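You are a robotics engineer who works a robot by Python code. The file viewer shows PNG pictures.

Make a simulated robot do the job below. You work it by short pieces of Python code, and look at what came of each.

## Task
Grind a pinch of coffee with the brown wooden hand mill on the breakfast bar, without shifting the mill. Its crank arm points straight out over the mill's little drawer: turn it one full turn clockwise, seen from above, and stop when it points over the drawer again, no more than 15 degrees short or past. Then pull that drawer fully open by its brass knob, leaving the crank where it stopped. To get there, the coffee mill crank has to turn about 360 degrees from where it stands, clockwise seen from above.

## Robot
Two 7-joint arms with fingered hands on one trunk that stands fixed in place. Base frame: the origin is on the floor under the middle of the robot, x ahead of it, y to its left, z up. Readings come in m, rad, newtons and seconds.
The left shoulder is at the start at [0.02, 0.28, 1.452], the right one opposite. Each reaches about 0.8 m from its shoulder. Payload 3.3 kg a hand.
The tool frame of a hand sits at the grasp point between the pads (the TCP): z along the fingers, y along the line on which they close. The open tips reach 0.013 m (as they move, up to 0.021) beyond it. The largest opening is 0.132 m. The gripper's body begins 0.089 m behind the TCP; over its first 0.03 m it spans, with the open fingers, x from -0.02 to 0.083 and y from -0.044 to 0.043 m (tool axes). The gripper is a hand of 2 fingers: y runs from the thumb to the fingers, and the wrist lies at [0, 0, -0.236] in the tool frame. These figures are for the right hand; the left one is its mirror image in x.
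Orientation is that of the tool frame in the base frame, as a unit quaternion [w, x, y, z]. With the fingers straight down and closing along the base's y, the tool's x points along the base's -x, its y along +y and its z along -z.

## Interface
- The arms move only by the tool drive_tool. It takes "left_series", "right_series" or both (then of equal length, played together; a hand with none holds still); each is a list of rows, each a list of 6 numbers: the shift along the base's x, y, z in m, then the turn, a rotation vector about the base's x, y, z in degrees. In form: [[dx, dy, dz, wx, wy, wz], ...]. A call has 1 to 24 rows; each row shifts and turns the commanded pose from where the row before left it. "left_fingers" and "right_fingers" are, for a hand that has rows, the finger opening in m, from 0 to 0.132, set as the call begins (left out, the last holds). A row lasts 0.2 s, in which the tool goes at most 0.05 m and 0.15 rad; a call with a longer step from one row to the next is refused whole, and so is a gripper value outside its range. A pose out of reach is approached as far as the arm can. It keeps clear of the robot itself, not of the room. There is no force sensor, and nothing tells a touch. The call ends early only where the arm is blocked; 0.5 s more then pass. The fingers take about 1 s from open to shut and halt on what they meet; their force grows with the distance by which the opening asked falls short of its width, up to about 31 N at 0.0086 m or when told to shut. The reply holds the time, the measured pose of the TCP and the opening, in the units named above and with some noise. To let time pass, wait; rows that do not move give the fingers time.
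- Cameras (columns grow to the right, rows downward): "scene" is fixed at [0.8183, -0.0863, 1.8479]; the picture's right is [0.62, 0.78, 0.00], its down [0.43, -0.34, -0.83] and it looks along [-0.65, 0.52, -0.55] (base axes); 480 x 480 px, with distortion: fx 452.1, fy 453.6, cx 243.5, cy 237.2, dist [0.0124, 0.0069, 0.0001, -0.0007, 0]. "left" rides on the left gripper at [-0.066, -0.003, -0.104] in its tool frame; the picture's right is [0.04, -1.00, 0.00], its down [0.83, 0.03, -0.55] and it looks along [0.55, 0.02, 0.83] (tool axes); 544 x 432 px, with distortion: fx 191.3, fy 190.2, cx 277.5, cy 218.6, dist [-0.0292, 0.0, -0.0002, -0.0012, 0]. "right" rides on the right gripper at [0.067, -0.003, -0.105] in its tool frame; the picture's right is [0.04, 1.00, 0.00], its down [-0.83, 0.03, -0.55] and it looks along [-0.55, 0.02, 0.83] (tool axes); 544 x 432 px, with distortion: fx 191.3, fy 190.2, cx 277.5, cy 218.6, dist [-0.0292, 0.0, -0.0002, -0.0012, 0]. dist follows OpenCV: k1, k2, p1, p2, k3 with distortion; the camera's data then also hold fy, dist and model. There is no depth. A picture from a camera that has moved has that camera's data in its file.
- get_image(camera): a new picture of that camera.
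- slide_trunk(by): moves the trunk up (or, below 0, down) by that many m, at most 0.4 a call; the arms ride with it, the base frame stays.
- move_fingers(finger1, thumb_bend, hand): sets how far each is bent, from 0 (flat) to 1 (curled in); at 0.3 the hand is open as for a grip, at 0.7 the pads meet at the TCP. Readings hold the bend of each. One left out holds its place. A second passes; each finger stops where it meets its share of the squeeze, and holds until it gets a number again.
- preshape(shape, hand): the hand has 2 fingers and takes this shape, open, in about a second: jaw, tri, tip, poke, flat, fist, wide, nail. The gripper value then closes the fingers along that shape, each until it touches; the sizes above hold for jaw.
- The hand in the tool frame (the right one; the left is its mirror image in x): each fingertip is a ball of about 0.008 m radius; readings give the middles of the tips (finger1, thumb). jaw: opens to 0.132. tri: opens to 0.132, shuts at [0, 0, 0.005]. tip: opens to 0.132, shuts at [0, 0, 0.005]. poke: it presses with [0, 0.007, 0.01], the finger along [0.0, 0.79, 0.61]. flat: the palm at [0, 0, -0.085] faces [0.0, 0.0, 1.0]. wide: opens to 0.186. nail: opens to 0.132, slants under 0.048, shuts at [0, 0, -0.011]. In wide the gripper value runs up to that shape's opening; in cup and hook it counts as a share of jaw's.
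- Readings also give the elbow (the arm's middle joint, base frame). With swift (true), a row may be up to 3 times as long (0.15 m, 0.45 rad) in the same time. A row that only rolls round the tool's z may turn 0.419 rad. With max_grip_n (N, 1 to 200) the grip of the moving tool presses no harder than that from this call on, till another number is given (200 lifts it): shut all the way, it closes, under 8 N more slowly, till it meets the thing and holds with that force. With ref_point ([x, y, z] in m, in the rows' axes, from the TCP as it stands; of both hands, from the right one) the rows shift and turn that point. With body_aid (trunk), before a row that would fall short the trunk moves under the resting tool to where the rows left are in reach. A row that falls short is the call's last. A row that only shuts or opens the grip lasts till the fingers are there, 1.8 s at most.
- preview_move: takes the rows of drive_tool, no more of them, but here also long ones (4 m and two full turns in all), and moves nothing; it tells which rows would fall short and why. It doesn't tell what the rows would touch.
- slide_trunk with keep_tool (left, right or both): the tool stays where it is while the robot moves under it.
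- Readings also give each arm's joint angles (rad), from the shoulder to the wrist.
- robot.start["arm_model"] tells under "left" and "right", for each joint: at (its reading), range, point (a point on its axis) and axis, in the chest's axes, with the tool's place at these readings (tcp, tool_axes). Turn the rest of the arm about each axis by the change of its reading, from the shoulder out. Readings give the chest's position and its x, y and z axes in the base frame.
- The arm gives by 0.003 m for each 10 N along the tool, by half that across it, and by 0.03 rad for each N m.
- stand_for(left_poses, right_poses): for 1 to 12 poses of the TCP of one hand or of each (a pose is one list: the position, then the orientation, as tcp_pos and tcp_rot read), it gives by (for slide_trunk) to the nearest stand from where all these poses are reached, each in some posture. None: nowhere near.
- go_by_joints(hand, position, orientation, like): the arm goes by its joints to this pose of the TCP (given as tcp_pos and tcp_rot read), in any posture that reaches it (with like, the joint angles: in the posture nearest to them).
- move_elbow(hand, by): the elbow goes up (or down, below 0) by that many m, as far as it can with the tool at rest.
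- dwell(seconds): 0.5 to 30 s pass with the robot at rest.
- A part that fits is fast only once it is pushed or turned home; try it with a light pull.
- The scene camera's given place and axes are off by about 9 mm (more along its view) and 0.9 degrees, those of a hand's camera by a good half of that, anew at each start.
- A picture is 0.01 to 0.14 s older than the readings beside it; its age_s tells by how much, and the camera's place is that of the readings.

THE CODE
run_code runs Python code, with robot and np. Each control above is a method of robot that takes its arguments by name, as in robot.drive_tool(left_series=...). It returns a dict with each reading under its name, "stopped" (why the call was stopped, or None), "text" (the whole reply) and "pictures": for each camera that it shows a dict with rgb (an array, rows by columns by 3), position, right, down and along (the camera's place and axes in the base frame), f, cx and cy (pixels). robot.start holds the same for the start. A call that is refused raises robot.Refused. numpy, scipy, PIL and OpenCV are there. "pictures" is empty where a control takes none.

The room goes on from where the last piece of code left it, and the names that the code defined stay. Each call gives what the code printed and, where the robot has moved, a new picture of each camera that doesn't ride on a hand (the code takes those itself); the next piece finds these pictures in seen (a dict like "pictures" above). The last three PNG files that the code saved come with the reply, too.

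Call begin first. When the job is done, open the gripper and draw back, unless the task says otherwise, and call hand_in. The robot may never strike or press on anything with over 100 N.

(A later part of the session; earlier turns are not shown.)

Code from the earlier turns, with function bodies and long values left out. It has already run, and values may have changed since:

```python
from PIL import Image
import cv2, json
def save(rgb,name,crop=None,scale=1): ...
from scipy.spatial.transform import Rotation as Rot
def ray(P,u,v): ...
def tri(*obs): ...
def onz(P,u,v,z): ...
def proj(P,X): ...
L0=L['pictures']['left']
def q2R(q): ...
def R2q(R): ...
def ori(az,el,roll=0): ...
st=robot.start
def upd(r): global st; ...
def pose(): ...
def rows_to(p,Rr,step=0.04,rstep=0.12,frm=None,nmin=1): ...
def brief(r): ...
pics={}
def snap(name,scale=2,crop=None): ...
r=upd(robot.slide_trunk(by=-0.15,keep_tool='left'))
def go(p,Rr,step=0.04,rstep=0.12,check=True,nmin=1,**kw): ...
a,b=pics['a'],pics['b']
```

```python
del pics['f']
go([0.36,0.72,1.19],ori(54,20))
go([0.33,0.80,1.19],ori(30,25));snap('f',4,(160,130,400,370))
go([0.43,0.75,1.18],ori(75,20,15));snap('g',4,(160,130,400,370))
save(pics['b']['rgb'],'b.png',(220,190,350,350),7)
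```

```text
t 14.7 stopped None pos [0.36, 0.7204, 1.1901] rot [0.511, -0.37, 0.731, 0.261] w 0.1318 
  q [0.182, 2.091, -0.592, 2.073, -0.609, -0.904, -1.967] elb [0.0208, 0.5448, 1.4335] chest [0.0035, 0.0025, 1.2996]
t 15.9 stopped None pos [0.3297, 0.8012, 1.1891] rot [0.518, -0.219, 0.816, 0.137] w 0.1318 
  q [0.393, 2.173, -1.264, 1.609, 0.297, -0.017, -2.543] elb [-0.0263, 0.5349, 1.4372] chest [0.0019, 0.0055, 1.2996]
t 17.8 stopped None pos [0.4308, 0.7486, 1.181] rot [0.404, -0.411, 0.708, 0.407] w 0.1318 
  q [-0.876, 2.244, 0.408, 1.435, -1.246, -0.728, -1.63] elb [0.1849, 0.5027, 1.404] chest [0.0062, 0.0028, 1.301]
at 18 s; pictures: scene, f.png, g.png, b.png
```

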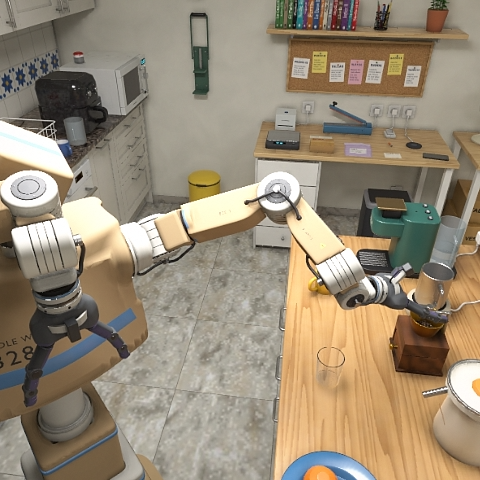

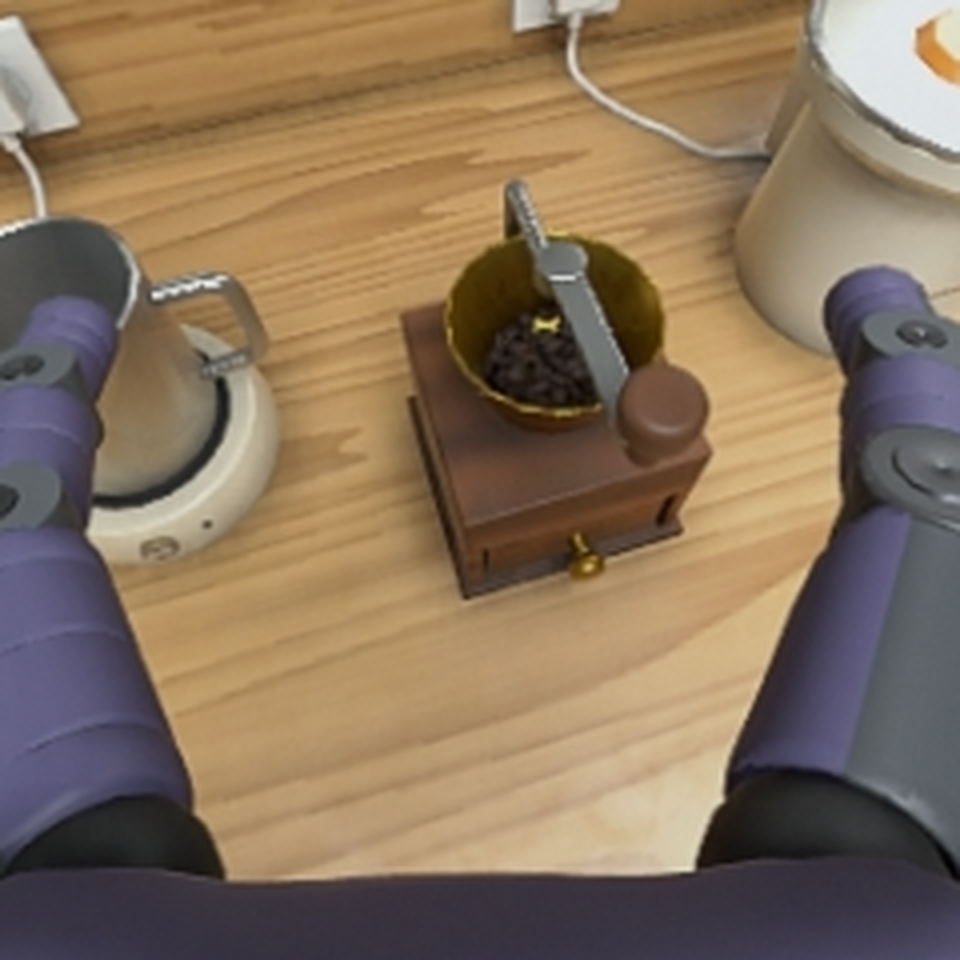

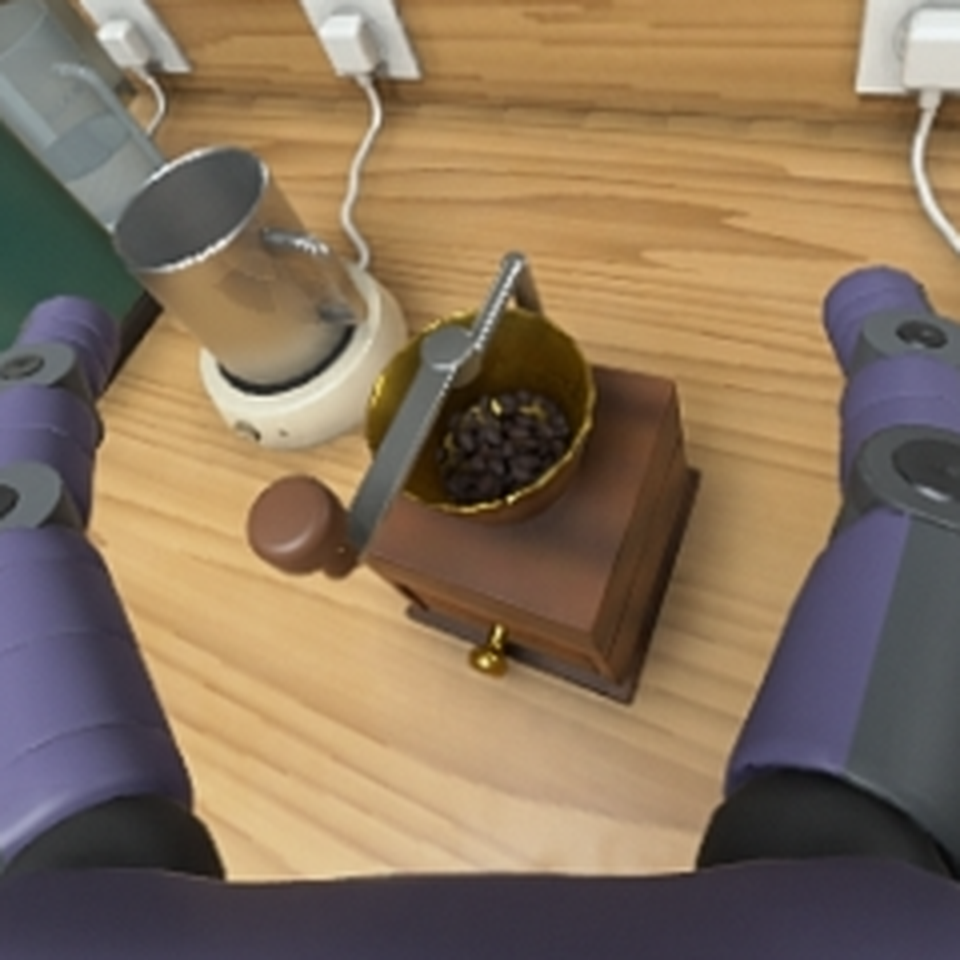

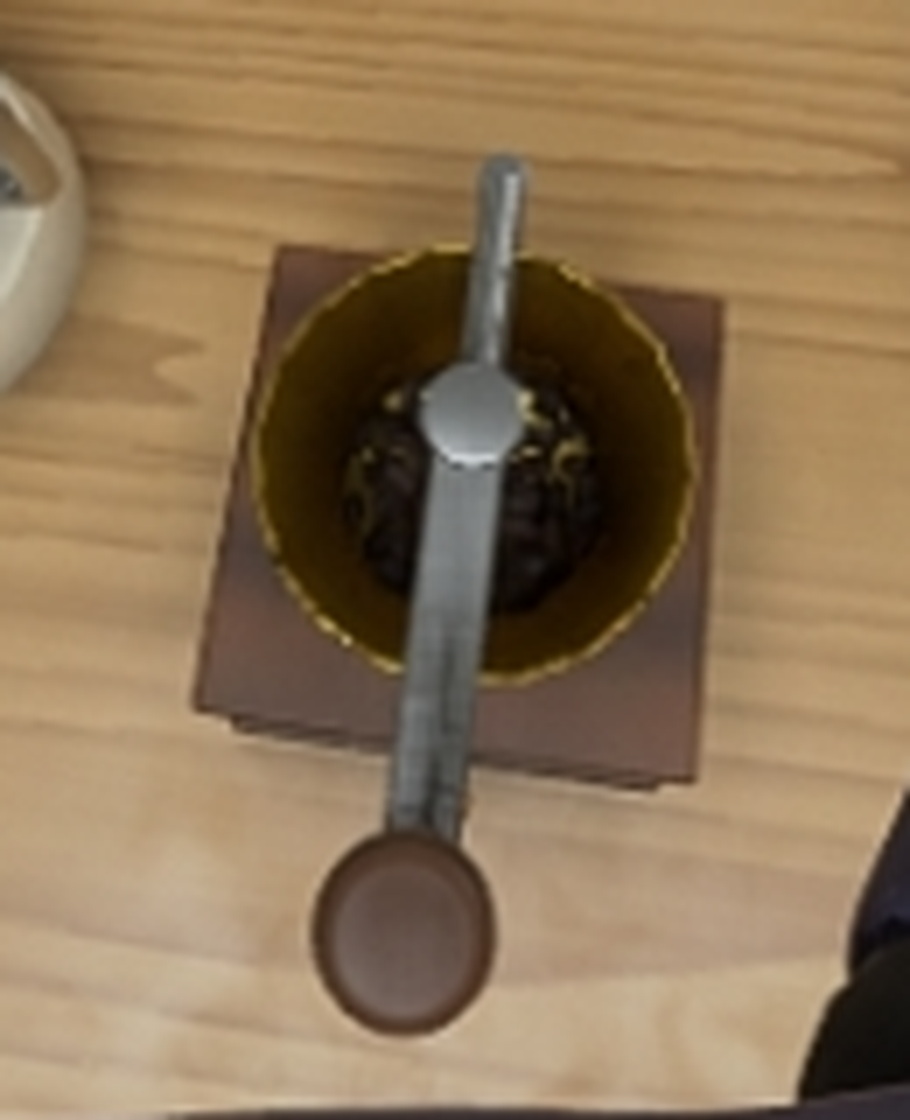

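```python
from scipy.optimize import least_squares
def cz(x0,y0,s,u,v): return (x0+u/s-0.5,y0+v/s-0.5)
crops={'a':(0,0,2),'b':(220,190,7),'c':(200,150,4),'d':(130,130,4),'e':(160,110,4),'f':(160,130,4),'g':(160,130,4)}
man={
'cap':{'a':(577,343),'b':(472,413),'c':(571,270),'d':(398,331),'f':(561,258),'g':(445,346),'e':(455,217)},
'knob':{'b':(403,937),'c':(604,515),'d':(297,567),'f':(669,399),'g':(287,518),'e':(360,183)},
'brass':{'a':(570,463),'c':(474,523),'d':(454,585),'e':(427,680),'f':(587,566),'g':(489,660)},
'tfl':{'b':(192,709),'c':(364,457),'e':(284,497),'f':(467,525),'g':(364,560)},
'tfr':{'b':(696,782),'d':(563,558),'e':(585,540),'f':(712,449),'g':(592,634)},
'tbl':{'b':(277,243),'c':(393,216),'f':(401,315)},
'tbr':{'b':(724,297),'d':(598,307),'e':(620,380),'g':(675,379)},
'bfl':{'c':(348,495),'e':(305,683),'f':(465,599),'g':(407,615)},
'bfr':{'d':(586,586),'e':(586,738),'f':(683,533),'g':(631,703)},
}
names=list('abcdefg')
# SIFT
mask=np.full((432,544),255,np.uint8)
cv2.fillPoly(mask,[np.array([[130,250],[165,195],[195,200],[225,340],[330,340],[360,190],[400,190],[425,250],[415,350],[470,432],[80,432],[140,350]])],0)
sift=cv2.SIFT_create(4000,contrastThreshold=0.02)
def feats(P):
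    g=cv2.resize(cv2.cvtColor(P['rgb'],cv2.COLOR_RGB2GRAY),None,fx=2,fy=2,interpolation=cv2.INTER_CUBIC)
    k,d=sift.detectAndCompute(g,cv2.resize(mask,None,fx=2,fy=2))
    return (np.array([x.pt for x in k])+0.25)/2-0.5,d
def und(P,uv):
    K=np.array([[P['f'],0,P['cx']],[0,P['fy'],P['cy']],[0,0,1.]])
    p=cv2.undistortPoints(np.array(uv,float).reshape(-1,1,2),K,np.array(P['dist'],float))[:,0]
    return np.c_[p,np.ones(len(p))]
def camR(P): 
    M=np.stack([P['right'],P['down'],P['along']],1);u,_,vt=np.linalg.svd(M);return u@vt
pics['z']=L0;names.append('z')
F={n:feats(pics[n]) for n in names}
pairs=[]
bf=cv2.BFMatcher()
for i,n in enumerate(names):
    for m in names[i+1:]:
        ms=[x for x,y in bf.knnMatch(F[n][1],F[m][1],k=2) if x.distance<0.72*y.distance]
        if not ms: continue
        A=und(pics[n],F[n][0][[x.queryIdx for x in ms]]);B=und(pics[m],F[m][0][[x.trainIdx for x in ms]])
        da=A@camR(pics[n]).T;db=B@camR(pics[m]).T;t=pics[m]['position']-pics[n]['position']
        nn=np.cross(t,da);nn/=np.linalg.norm(nn,axis=1)[:,None]
        e=np.sum(nn*db,1)/np.linalg.norm(db,axis=1)*191
        ok=abs(e)<5
        pairs.append((n,m,A[ok],B[ok]));print(n,m,ok.sum(),end='; ')
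def campose(n,x):
    P=pics[n];Rc=camR(P);i=names.index(n);y=x[6+6*i:12+6*i]
    return P['position']+Rc@x[:3]+y[:3],Rc@Rot.from_rotvec(x[3:6]).as_matrix()@Rot.from_rotvec(y[3:]).as_matrix()
mk=list(man)
mobs=[(j,n,und(pics[n],[cz(*crops[n],*uv)])[0]) for j,k in enumerate(mk) for n,uv in man[k].items()]
X0=np.array([tri(*[(pics[n],*cz(*crops[n],*uv)) for n,uv in man[k].items()])[0] for k in mk])
NC=6+6*len(names)
def res(x):
    C={n:campose(n,x) for n in names};out=[]
    for n,m,A,B in pairs:
        if len(A)==0: continue
        da=A@C[n][1].T;db=B@C[m][1].T;t=C[m][0]-C[n][0]
        e=np.sum(np.cross(t,da)*db,1)
        ga=(np.cross(db,t)@C[n][1])[:,:2];gb=(np.cross(t,da)@C[m][1])[:,:2]
        out.append(e/np.sqrt((ga**2).sum(1)+(gb**2).sum(1))*191/0.4)
    X=x[NC:].reshape(-1,3)
    for j,n,a in mobs:
        c=(X[j]-C[n][0])@C[n][1];out.append((c[:2]/c[2]-a[:2])*191/0.5)
    out.append(x[:3]/0.004);out.append(x[3:6]/0.008)
    y=x[6:NC].reshape(-1,6);out.append((y[:,:3]/0.0006).ravel());out.append((y[:,3:]/0.002).ravel())
    return np.concatenate(out)
sol=least_squares(res,np.r_[np.zeros(NC),X0.ravel()],loss='soft_l1',x_scale=0.002)
print();print(sol.x[:6].round(4),np.median(abs(sol.fun)))
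print(sol.x[6:NC].reshape(-1,6).round(4))
print('sd',np.sqrt(np.diag(np.linalg.inv(sol.jac.T@sol.jac)))[:6].round(4))
X=dict(zip(mk,sol.x[NC:].reshape(-1,3)))
for k,x0 in zip(mk,X0): print(k,X[k].round(4),x0)
print('R',np.linalg.norm((X['cap']-X['knob'])[:2]),np.degrees(np.arctan2(*(X['cap']-X['knob'])[1::-1])))
print('box centre',(X['tfl']+X['tfr']+X['tbl']+X['tbr'])/4, np.degrees(np.arctan2(*(X['tbl']+X['tbr']-X['tfl']-X['tfr'])[1::-1])))
```

```text
a b 380; a c 419; a d 307; a e 48; a f 527; a g 342; a z 16; b c 838; b d 739; b e 17; b f 204; b g 184; b z 0; c d 629; c e 13; c f 218; c g 175; c z 3; d e 23; d f 141; d g 181; d z 6; e f 56; e g 55; e z 7; f g 130; f z 5; g z 8; 
[ 0.0013 -0.004  -0.0123 -0.0042 -0.0001 -0.0021] 0.22989335141894462
[[ 0.0002  0.0012  0.0009 -0.0005  0.0001 -0.0004]
 [-0.0005  0.0001 -0.0005  0.002   0.0005 -0.0003]
 [ 0.0005 -0.0003  0.0003  0.0006  0.0001 -0.0009]
 [-0.0002 -0.0006 -0.0004 -0.0006  0.0006  0.0002]
 [ 0.0002 -0.0009  0.0001 -0.001  -0.0011  0.0023]
 [-0.0004  0.0013 -0.0005  0.0003 -0.0013  0.0002]
 [ 0.0007  0.      0.001  -0.      0.0009  0.0006]
 [-0.0002 -0.     -0.0003 -0.0005 -0.     -0.0013]]
sd [0.0017 0.0011 0.0018 0.0022 0.0018 0.0019]
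cap [0.4251 0.824  1.0977] [0.4233 0.8245 1.0909]
knob [0.3726 0.7706 1.1289] [0.3721 0.7729 1.1212]
brass [0.3781 0.7767 0.9436] [0.3776 0.7788 0.9424]
tfl [0.3499 0.8241 1.0104] [0.3508 0.8248 1.004 ]
tfr [0.4259 0.748  1.0108] [0.4243 0.751  1.0091]
tbl [0.4256 0.9011 1.0096] [0.4242 0.9005 1.0048]
tbr [0.5017 0.8248 1.0112] [0.4977 0.8254 1.0088]
bfl [0.3418 0.8243 0.915 ] [0.3422 0.8252 0.9169]
bfr [0.4264 0.7411 0.914 ] [0.4246 0.7442 0.9172]
R 0.07488870056929306 45.4336333335422
box centre [0.4257973  0.82450069 1.01049921] 45.401574025971975
at 18 s; pictures: none, as the robot has not moved
```

```python
cal=sol.x[:6].copy()
def corr(P,x=None):
    x=cal if x is None else x
    Q=dict(P);Rc=camR(P);Q['position']=P['position']+Rc@x[:3]
    M=Rc@Rot.from_rotvec(x[3:6]).as_matrix();Q['right'],Q['down'],Q['along']=M.T;return Q
from PIL import ImageDraw
def overlay(P,name,crop,scale,items):
    im=Image.fromarray(P['rgb']).crop(crop);im=im.resize((im.width*scale,im.height*scale),Image.LANCZOS);d=ImageDraw.Draw(im)
    for Q,pts,col in items:
        uv=(proj(Q,np.array(pts,float))+0.5-np.array(crop[:2]))*scale
        for u,v in uv: d.ellipse([u-1.5,v-1.5,u+1.5,v+1.5],fill=col)
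    im.save(name)
def sph(Q,c,r,n=40):
    d=c-Q['position'];d/=np.linalg.norm(d);e1=np.cross(d,[0.3,0.1,1]);e1/=np.linalg.norm(e1);e2=np.cross(d,e1)
    return [c+r*(np.cos(t)*e1+np.sin(t)*e2) for t in np.linspace(0,2*np.pi,n,endpoint=False)]
P=pics['g'];p,Rr=P['tcp'];tips=[p+Rr.apply(t) for t in st['left_fingertips']];print(st['left_fingertips'])
it=[]
for t in tips: it+=[(P,sph(P,t,0.008),'red'),(corr(P),sph(corr(P),t,0.008),'lime')]
overlay(P,'o.png',(140,180,420,270),5,it)
```

```text
[[0.0002, 0.074, 0.005], [0.0001, -0.0751, 0.0056]]
at 18 s; pictures: o.png
```

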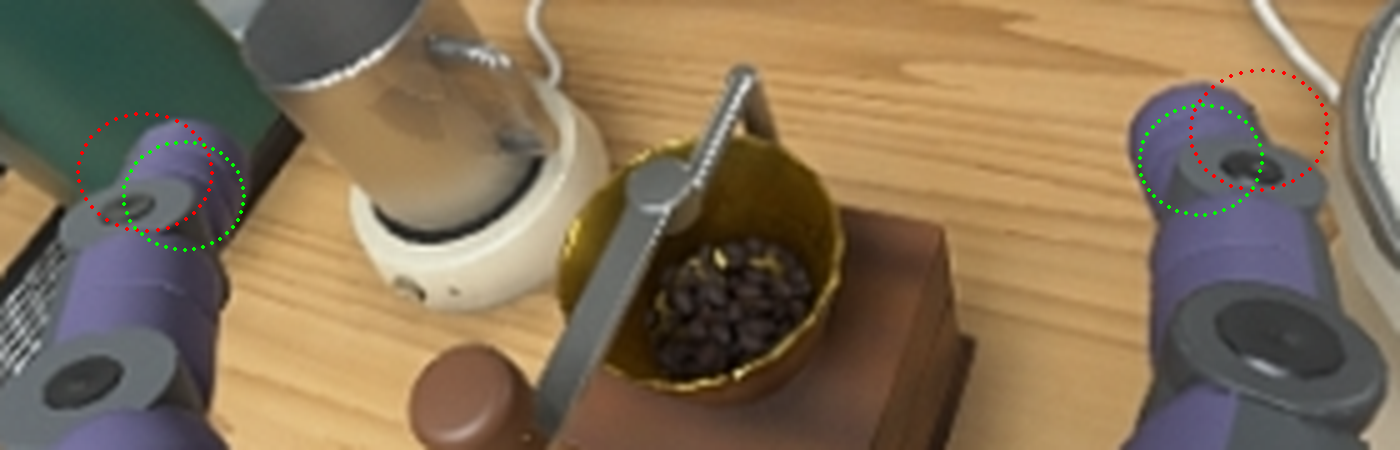

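```python
C=np.array([0.4254,0.8242]);RAD=0.075;A0=225.4
def kp(th,z=1.121): 
    a=np.radians(A0-th);return np.array([C[0]+RAD*np.cos(a),C[1]+RAD*np.sin(a),z])
def circ(c,r,n=40): return [np.array(c)+r*np.array([np.cos(t),np.sin(t),0]) for t in np.linspace(0,2*np.pi,n,endpoint=False)]
for n,cr in [('e',(225,140,305,210)),('g',(210,200,300,290))]:
    Q=corr(pics[n])
    overlay(Q,'o'+n+'.png',cr,10,[(Q,circ(kp(0,1.127),0.013),'lime'),(Q,circ(kp(0,1.113),0.013),'cyan'),(Q,circ(kp(0,1.092),0.006),'red'),(Q,circ([*C,1.098],0.008),'red')])
for el in [0,10,20,25,30,35,40]:
    r=robot.stand_for(left_poses=[list(map(float,kp(t)))+R2q(ori(52,el)) for t in range(0,360,30)])
    print(el,r['text'])
```

```text
0 by: -0.2
10 by: -0.1
20 by: -0.1
25 by: -0.1
30 by: None
35 by: None
40 by: None
at 18 s; pictures: scene, oe.png, og.png
```

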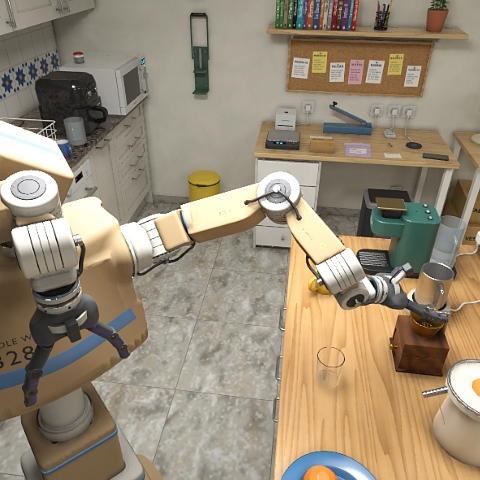

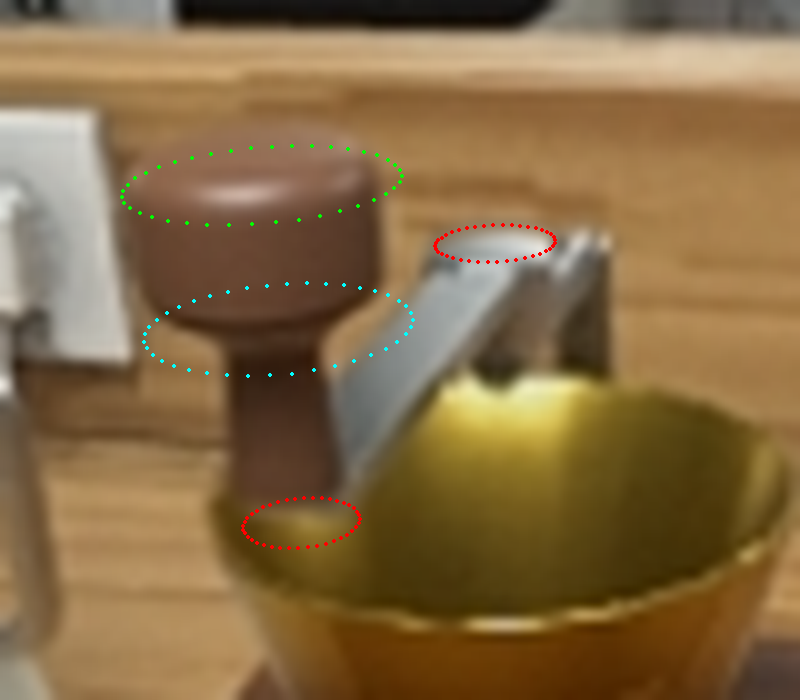

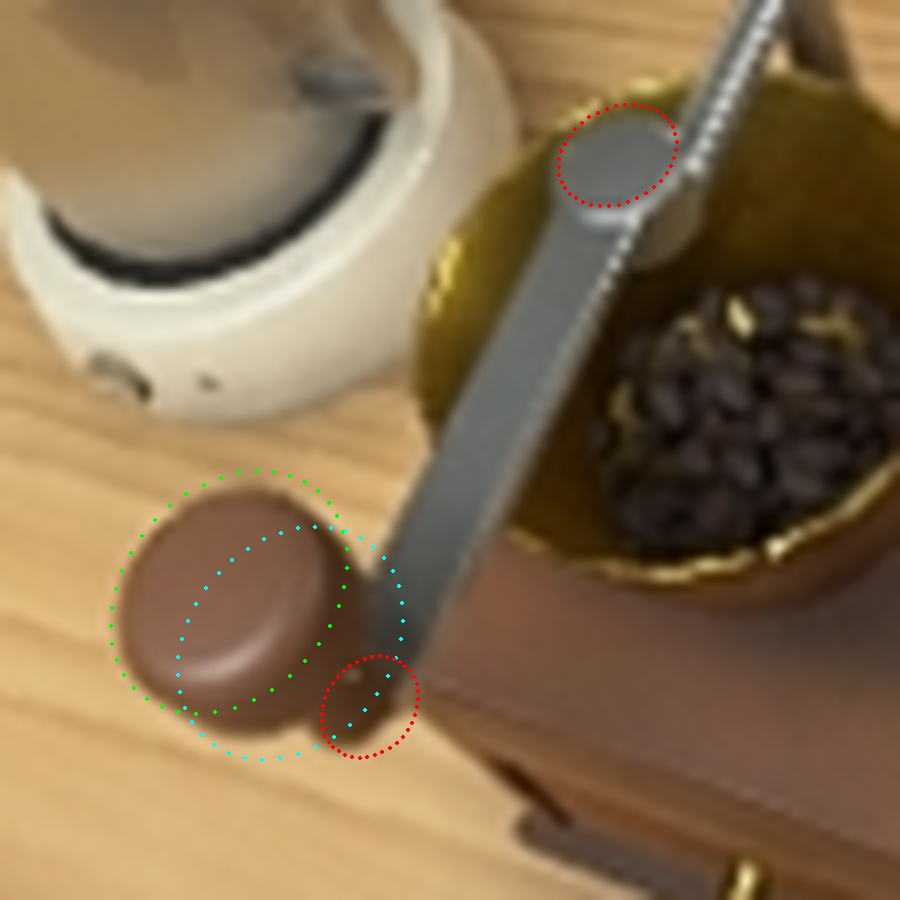

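```python
go(kp(0,1.185),ori(52,15))
r=upd(robot.slide_trunk(by=-0.09,keep_tool='left'));brief(r)
def arc(t0,t1,n):
    ts=np.linspace(t0,t1,n+1)
    return [list(map(float,np.r_[kp(b)-kp(a),0,0,0])) for a,b in zip(ts[:-1],ts[1:])]
print(robot.preview_move(left_series=arc(0,360,24))['text'])
print(robot.preview_move(left_series=[[0,0,-0.0625,0,0,0]]+arc(0,360,20))['text'])
AM=robot.start['arm_model']['left']
def fk(q,chest=None,axes=None):
    Rm=Rot.identity();t=np.zeros(3)
    for p,a,d in zip(AM['point'],AM['axis'],np.array(q)-AM['at']):
        p=np.array(p);Rj=Rot.from_rotvec(np.array(a)/np.linalg.norm(a)*d)
        t=t+Rm.apply(p-Rj.apply(p));Rm=Rm*Rj
    return Rm.apply(AM['tcp'])+t,Rm.as_matrix()@np.array(AM['tool_axes']).T
for q4 in [0.035,0.2,0.4,0.6,0.8]:
    best=[]
    for q5 in [-1,0,1]:
        q=np.array(st['left_joint angles']);q[3]=q4;q[4]=q5;p,M=fk(q);best.append(round(np.linalg.norm(p-0.236*M[:,2]-AM['point'][1]),4))
    print(q4,best)
w=kp(180,1.1225)-0.236*ori(52,15).apply([0,0,1]);print(np.linalg.norm(w-np.array(st['chest position'])-AM['point'][1]))
```

```text
t 19.1 stopped None pos [0.3718, 0.7708, 1.185] rot [0.547, -0.346, 0.714, 0.268] w 0.1318 
  q [-0.002, 2.128, -0.777, 1.89, -0.028, -0.86, -2.217] elb [0.0438, 0.5357, 1.4401] chest [0.0041, 0.0044, 1.3022]
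t 21.1 stopped None pos [0.3725, 0.7699, 1.1878] rot [0.547, -0.346, 0.714, 0.267] w 0.1318 
  q [0.157, 2.323, -0.71, 1.906, -0.274, -0.66, -2.068] elb [0.0215, 0.5084, 1.4034] chest [0.0079, 0.0035, 1.2115]
every row is in reach
left fingertips at the last pose, as now bent (base frame): [[0.316, 0.82, 1.184], [0.434, 0.728, 1.184]]
every row is in reach
left fingertips at the last pose, as now bent (base frame): [[0.316, 0.82, 1.121], [0.434, 0.728, 1.121]]
0.035 [np.float64(0.5318), np.float64(0.5612), np.float64(0.5319)]
0.2 [np.float64(0.534), np.float64(0.5631), np.float64(0.534)]
0.4 [np.float64(0.5318), np.float64(0.5604), np.float64(0.5319)]
0.6 [np.float64(0.5244), np.float64(0.5521), np.float64(0.5245)]
0.8 [np.float64(0.512), np.float64(0.5382), np.float64(0.512)]
0.522033886095675
at 21 s; pictures: scene
```

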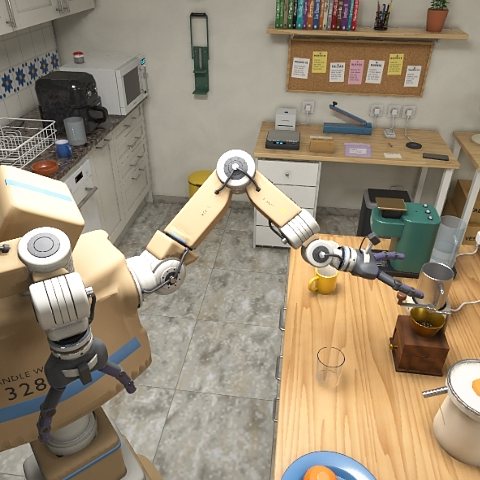

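```python
RG=ori(52,15)
go(kp(0,1.17),RG,left_fingers=0.03,nmin=3)
for t in range(0,360,30):
    r=upd(robot.drive_tool(left_series=arc(t,t+30,6)))
    p,Rr=pose()
    print(t+30,r['stopped'],((p-kp(t+30,1.17))*1000).round(1),np.degrees((Rr*RG.inv()).as_rotvec()).round(2),r['left_joint angles'],r['chest position'])
    if r['stopped']: break
P=snap('h',4,(160,130,400,370))
```

```text
t 22.1 stopped None pos [0.3722, 0.7707, 1.1662] rot [0.547, -0.349, 0.713, 0.267] w 0.09 
  q [0.136, 2.281, -0.723, 1.909, -0.246, -0.707, -2.082] elb [0.0246, 0.5132, 1.3882] chest [0.008, 0.0037, 1.2115]
30 None [-1.7  1.  -2. ] [-0.01  0.01  0.03] [0.188, 2.278, -0.874, 1.824, -0.089, -0.609, -2.178] [0.0077, 0.0038, 1.2115]
60 None [-0.8  1.2 -3.3] [-0.07 -0.02  0.12] [0.161, 2.215, -0.892, 1.642, -0.028, -0.49, -2.225] [0.0078, 0.004, 1.2115]
90 None [-0.8  2.2 -3.2] [-0.01  0.01  0.03] [0.058, 2.119, -0.777, 1.419, -0.045, -0.379, -2.255] [0.0063, 0.0048, 1.2128]
120 None [ 0.3  0.5 -2.3] [-0.07 -0.02  0.12] [-0.164, 2.033, -0.511, 1.194, -0.103, -0.293, -2.286] [0.0063, 0.0048, 1.2128]
150 None [-2.2  1.3 -1.9] [ 0.06 -0.14  0.04] [-0.456, 2.042, -0.243, 1.038, -0.147, -0.25, -2.241] [0.0066, 0.0048, 1.2128]
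180 None [-0.7  0.9 -2.7] [ 0.06 -0.14  0.04] [-0.618, 2.108, -0.113, 1.005, -0.197, -0.269, -2.159] [0.0078, 0.004, 1.2117]
210 None [-1.5  1.4 -1.2] [ 0.04 -0.05  0.22] [-0.602, 2.149, -0.049, 1.117, -0.29, -0.367, -2.14] [0.0072, 0.0036, 1.2113]
240 None [-0.8  1.5 -2. ] [ 0.04 -0.05  0.22] [-0.504, 2.176, -0.063, 1.312, -0.382, -0.499, -2.087] [0.0073, 0.0034, 1.2113]
270 None [-1.   1.4 -2.6] [ 0.06 -0.14  0.04] [-0.344, 2.176, -0.129, 1.541, -0.475, -0.63, -2.039] [0.0073, 0.0032, 1.2113]
300 None [-2.1 -0.3 -2.2] [ 0.06 -0.14  0.04] [-0.138, 2.176, -0.271, 1.747, -0.522, -0.723, -2.007] [0.0068, 0.0031, 1.2113]
330 None [-1.9  1.8 -1.4] [ 0.06 -0.14  0.04] [0.056, 2.208, -0.49, 1.876, -0.45, -0.745, -2.032] [0.0067, 0.0031, 1.2113]
360 None [-1.6  1.7 -1.8] [ 0.06 -0.14  0.04] [0.188, 2.253, -0.719, 1.906, -0.276, -0.703, -2.121] [0.0077, 0.0026, 1.2112]
at 43 s; pictures: scene, h.png
```

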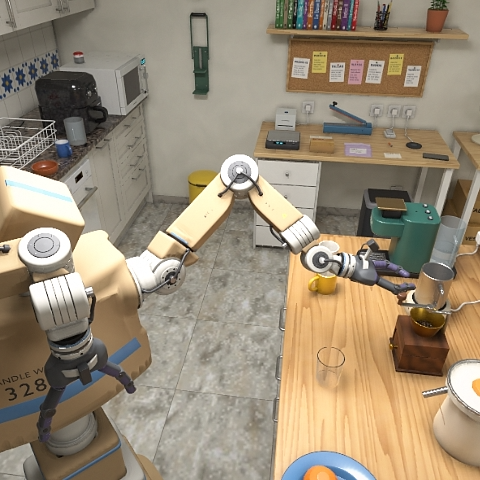

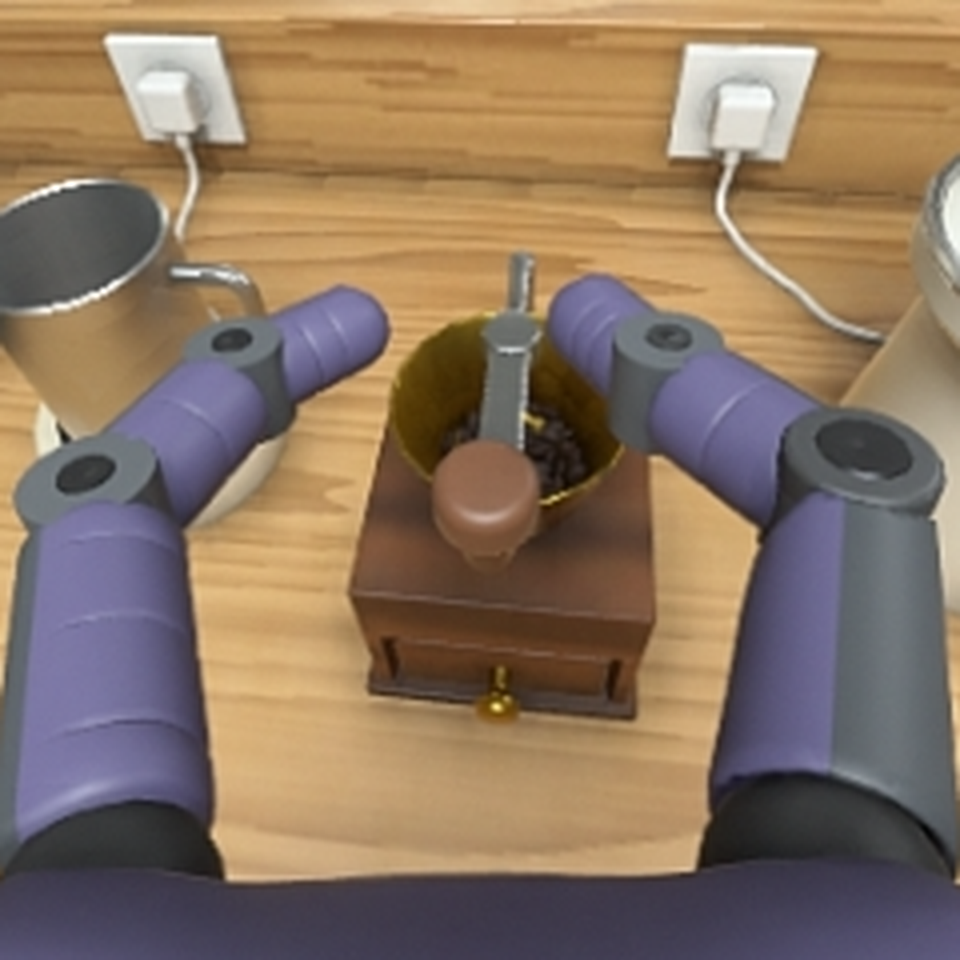

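```python
print(st['left_fingertips'],st['left_gripper_width'],st['left_bend'])
P=pics['h'];Q=corr(P);p,Rr=P['tcp'];it=[]
for t in st['left_fingertips']: it.append((Q,sph(Q,p+Rr.apply(t),0.008),'red'))
it+=[(Q,circ(kp(0,1.127),0.0117),'lime'),(Q,circ([*C,1.098],0.008),'red'),(Q,[X[k] for k in X],'cyan')]
overlay(Q,'o.png',(210,180,350,320),7,it)
```

```text
[[-0.0004, 0.0221, 0.0047], [-0.0004, -0.0225, 0.0054]] 0.0295 [0.62, 0.61]
at 43 s; pictures: o.png
```

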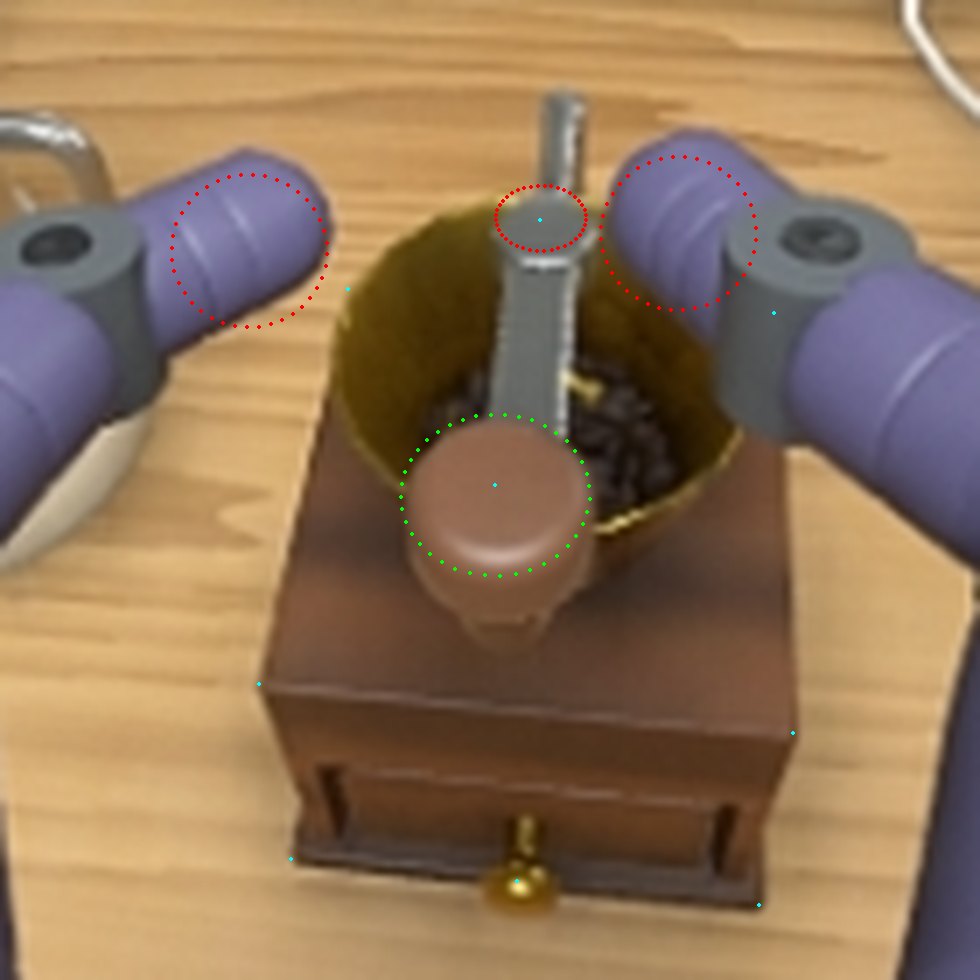

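```python
def avgpose(n=4):
    ps=[]
    for i in range(n):
        r=upd(robot.dwell(seconds=0.5));ps.append(r['left_tcp_pos'])
    return np.mean(ps,0)
def mv(d,n=3,**kw):
    r=upd(robot.drive_tool(left_series=[list(map(float,np.r_[np.array(d)/n,0,0,0]))]*n,**kw));return r
zt=RG.apply([0,0,1]);yt=RG.apply([0,1,0])
TG=kp(0,1.1218)-0.0055*zt
mv([0,0,0],3,left_fingers=0.045)
p=avgpose();r=mv(TG-p,8);brief(r)
p=avgpose();print(((p-TG)*1000).round(1),st['left_fingertips'])
def look(name,crop=(210,150,350,290),s=7,th=0):
    P=robot.get_image(camera='left')['pictures']['left'];P['tcp']=pose();pics[name]=P
    Q=corr(P);p,Rr=P['tcp'];it=[]
    for t in st['left_fingertips']: it.append((Q,sph(Q,p+Rr.apply(t),0.008,20),'red'))
    it+=[(Q,circ(kp(th,1.127),0.0117,20),'lime'),(Q,circ([*C,1.098],0.008,16),'red'),(Q,[X[k] for k in X if k!='knob'],'cyan')]
    overlay(Q,name+'.png',crop,s,it)
look('i')
save(seen['scene']['rgb'],'s.png',(360,250,480,400),6) if False else None
```

```text
t 48.5 stopped None pos [0.3699, 0.7662, 1.1241] rot [0.548, -0.348, 0.712, 0.267] w 0.0445 
  q [0.143, 2.171, -0.778, 1.934, -0.155, -0.822, -2.187] elb [0.0247, 0.5336, 1.3625] chest [0.0079, 0.0027, 1.2112]
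[ 0.5 -0.4  1. ] [[-0.0003, 0.0299, 0.0049], [0.0, -0.0317, 0.0049]]
at 51 s; pictures: scene, i.png
```

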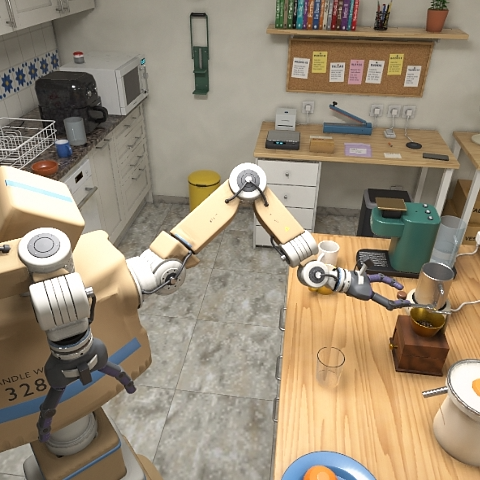

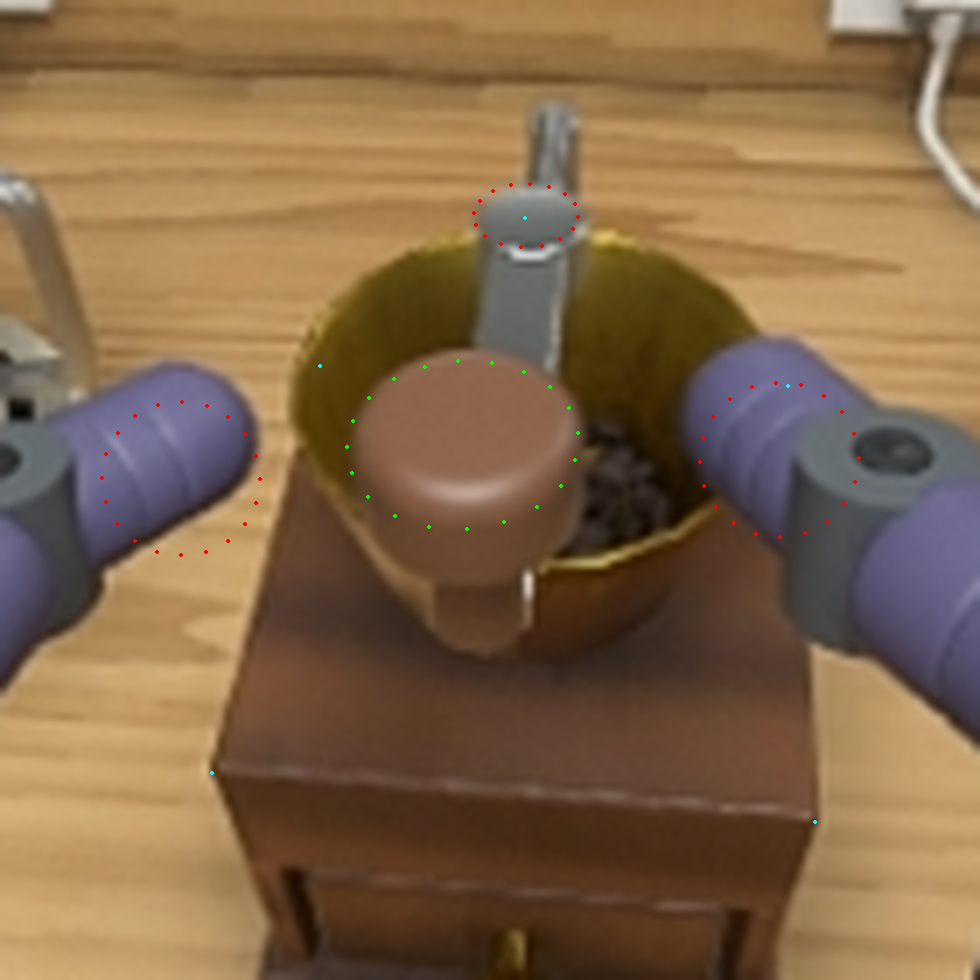

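```python
def scn(name='s',crop=(375,270,435,330),s=15,n=4):
    ims=[robot.get_image(camera='scene')['pictures']['scene'] for i in range(n)]
    P=dict(ims[0]);P['rgb']=np.mean([i['rgb'] for i in ims],0).astype(np.uint8)
    save(P['rgb'],name+'.png',crop,s);return P
Sx=scn()
p,Rr=pose()
pts=[p+Rr.apply(t) for t in st['left_fingertips']]+[kp(0,1.123),X['cap'],X['tfr'],X['brass']]
print((proj(Sx,pts)+0.5-[375,270])*15)
```

```text
[[332.29586283 112.19474024]
 [443.1817673  350.17152927]
 [386.78149854 222.88096377]
 [814.02966557 370.50428169]
 [446.87725276 950.27847931]
 [243.28442739 994.42141883]]
at 51 s; pictures: s.png
```

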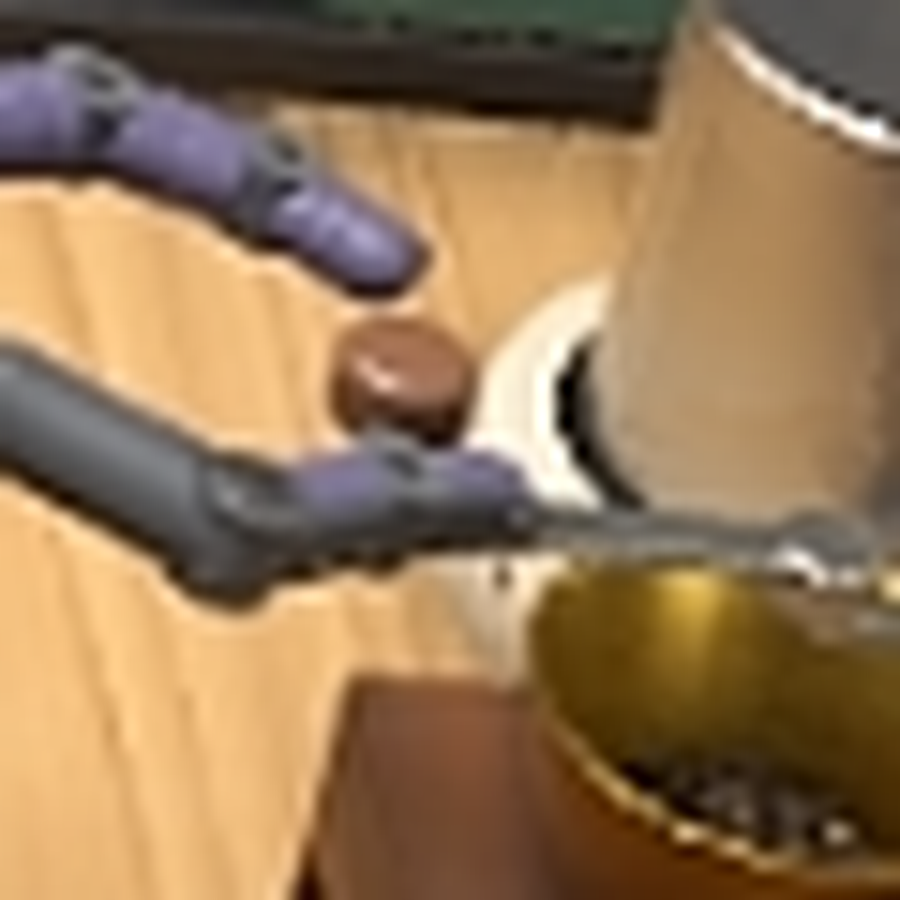

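```python
# tip observations (tool-frame point, pixel)
def tipobs(n,crop,s,uvs,tips):
    P=pics[n];p,Rr=P['tcp'];return [(camR(P).T@(p+Rr.apply(t)-P['position']),und(P,[cz(*crop,s,*uv)])[0]) for uv,t in zip(uvs,tips)]
to=tipobs('g',(140,180),5,[(186,176),(1192,141)],[[0,0.074,0.005],[0,-0.075,0.005]])
to+=tipobs('h',(210,180),7,[(255,224),(686,204)],[[0,0.0221,0.005],[0,-0.0225,0.005]])
to+=tipobs('i',(210,150),7,[(182,440),(762,417)],[[0,0.0299,0.005],[0,-0.0313,0.005]])
def res2(x):
    out=[res(x)];Rm=Rot.from_rotvec(x[3:6]).as_matrix()
    for c,a in to:
        c=(c-x[:3])@Rm;out.append((c[:2]/c[2]-a[:2])*191/0.8)
    return np.concatenate(out)
sol2=least_squares(res2,sol.x,loss='soft_l1',x_scale=0.002)
print(sol2.x[:6].round(4),sol.cost,sol2.cost,(sol2.fun[-12:]*0.8).round(1))
X2=dict(zip(mk,sol2.x[NC:].reshape(-1,3)))
for k in mk: print(k,X2[k].round(4),((X2[k]-X[k])*1000).round(1))
print('R',np.linalg.norm((X2['cap']-X2['knob'])[:2]),np.degrees(np.arctan2(*(X2['cap']-X2['knob'])[1::-1])))
bc=(X2['tfl']+X2['tfr']+X2['tbl']+X2['tbr'])/4
print('box centre',bc,np.linalg.norm((bc-X2['knob'])[:2]), np.degrees(np.arctan2(*(X2['tbl']+X2['tbr']-X2['tfl']-X2['tfr'])[1::-1])))
```

```text
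[ 0.0012 -0.001  -0.0133 -0.0052  0.0016 -0.001 ] 2223.5577817594703 2234.724841728068 [ 0.2 -0.3  0.7 -0.2 -0.6 -0.1 -1.5  0.8  0.1  1.6  1.2  1.8]
cap [0.4235 0.8214 1.0967] [-1.6 -2.6 -1. ]
knob [0.3708 0.768  1.128 ] [-1.8 -2.6 -0.9]
brass [0.3764 0.7739 0.9423] [-1.7 -2.8 -1.2]
tfl [0.3482 0.8215 1.0092] [-1.7 -2.6 -1.2]
tfr [0.4243 0.7452 1.0098] [-1.7 -2.9 -1.1]
tbl [0.4242 0.8985 1.0084] [-1.5 -2.5 -1.3]
tbr [0.5003 0.822  1.01  ] [-1.4 -2.8 -1.2]
bfl [0.3401 0.8216 0.9135] [-1.7 -2.7 -1.4]
bfr [0.4247 0.7381 0.9128] [-1.6 -3.  -1.2]
R 0.0750410288612512 45.33071172851167
box centre [0.42424453 0.82180383 1.00932158] 0.07582893637612204 45.33771872824416
at 51 s; pictures: none, as the robot has not moved
```

```python
cal=sol2.x[:6].copy();X=X2
RAD=0.0752;A0=225.35
C=X['knob'][:2]-RAD*np.array([np.cos(np.radians(A0)),np.sin(np.radians(A0))]);print(C)
TG=kp(0,1.1212)-0.0055*zt
p=avgpose();print(TG-p);mv(TG-p,3)
p=avgpose();print(((p-TG)*1000).round(1))
mv([0,0,0],3,left_fingers=0.032)
look('j')
```

```text
[0.42362745 0.82152991]
[-0.00249192 -0.00235473 -0.0015765 ]
[ 0.9 -0.3 -2.2]
at 57 s; pictures: scene, j.png
```

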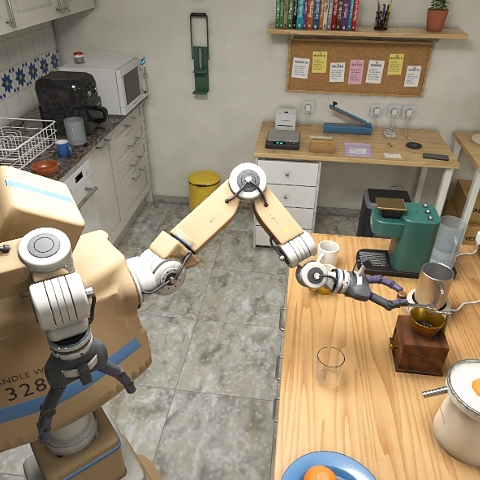

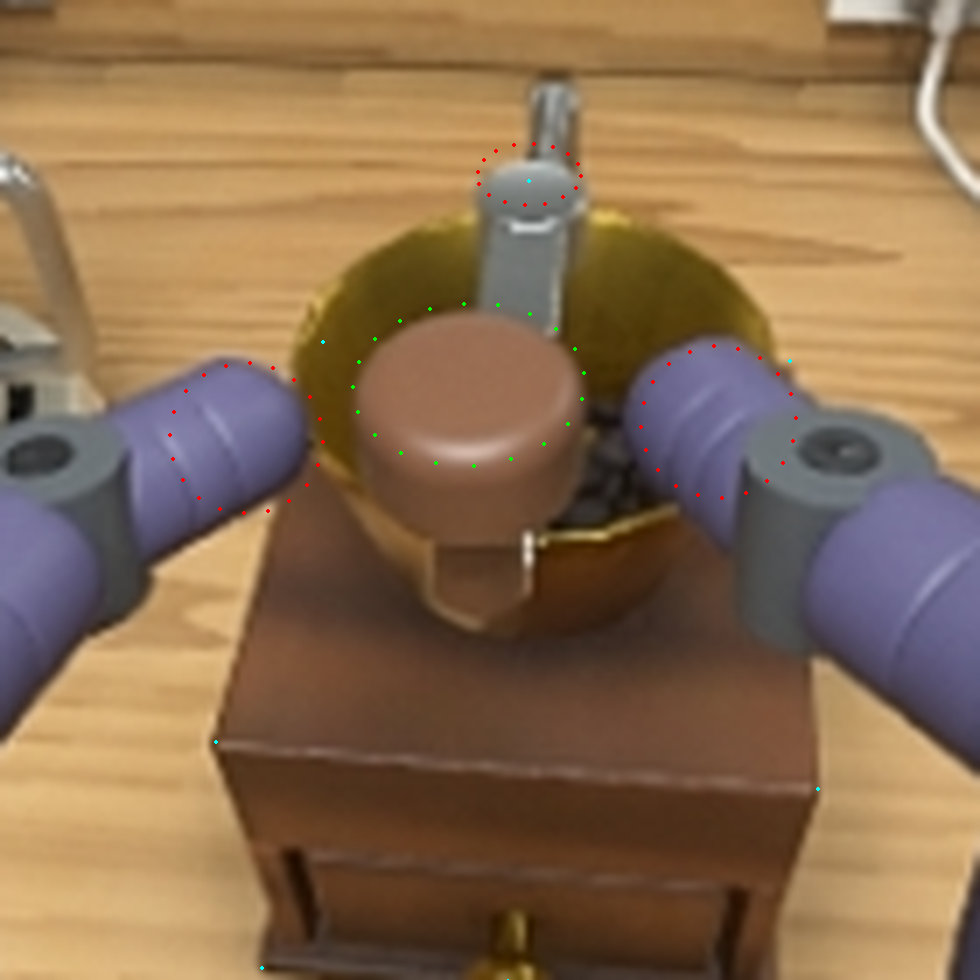

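```python
r=mv([0,0,0],5,left_fingers=0.0,max_grip_n=14);print(r['text'])
p=avgpose();print(((p-TG)*1000).round(1),st['left_gripper_width'],st['left_fingertips'])
G0=p.copy()
look('k')
Sx=scn(crop=(375,270,465,390),s=8)
```

```text
t: 58.5
left_tcp_pos: [0.3687, 0.7641, 1.1203]
left_tcp_rot: [0.547, -0.349, 0.713, 0.267]
left_gripper_width: 0.0194
left_shape: jaw
left_bend: [0.65, 0.64]
left_fingertips: [[0.0002, 0.0153, 0.0053], [-0.0003, -0.0183, 0.0046]]
left_joint angles: [0.143, 2.171, -0.789, 1.946, -0.145, -0.834, -2.189]
left_elbow: [0.0268, 0.5337, 1.3617]
right_tcp_pos: [0.2833, 0.0077, 1.2039]
right_tcp_rot: [-0.001, 0.0, 1.0, 0.0]
right_gripper_width: 0.1318
right_shape: jaw
right_bend: [0.3, 0.3]
right_fingertips: [[-0.0005, 0.0746, 0.0055], [0.0007, -0.074, 0.0047]]
right_joint angles: [2.684, -0.267, -1.826, 1.234, -1.463, 1.173, 1.419]
right_elbow: [0.1547, -0.1773, 1.452]
left joints allow a turn about the tool's z of: [1.222, -5.76]
trunk travel left (down, up): [-0.493, 0.268]
chest position: [0.008, 0.003, 1.2112]
chest axes: [[0.9997, -0.0001, -0.0236], [0.0, 1.0, -0.0032], [0.0236, 0.0032, 0.9997]]
[ 1.2  0.2 -2.3] 0.0194 [[0.0002, 0.0153, 0.0053], [-0.0003, -0.0183, 0.0046]]
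at 60 s; pictures: scene, k.png, s.png
```

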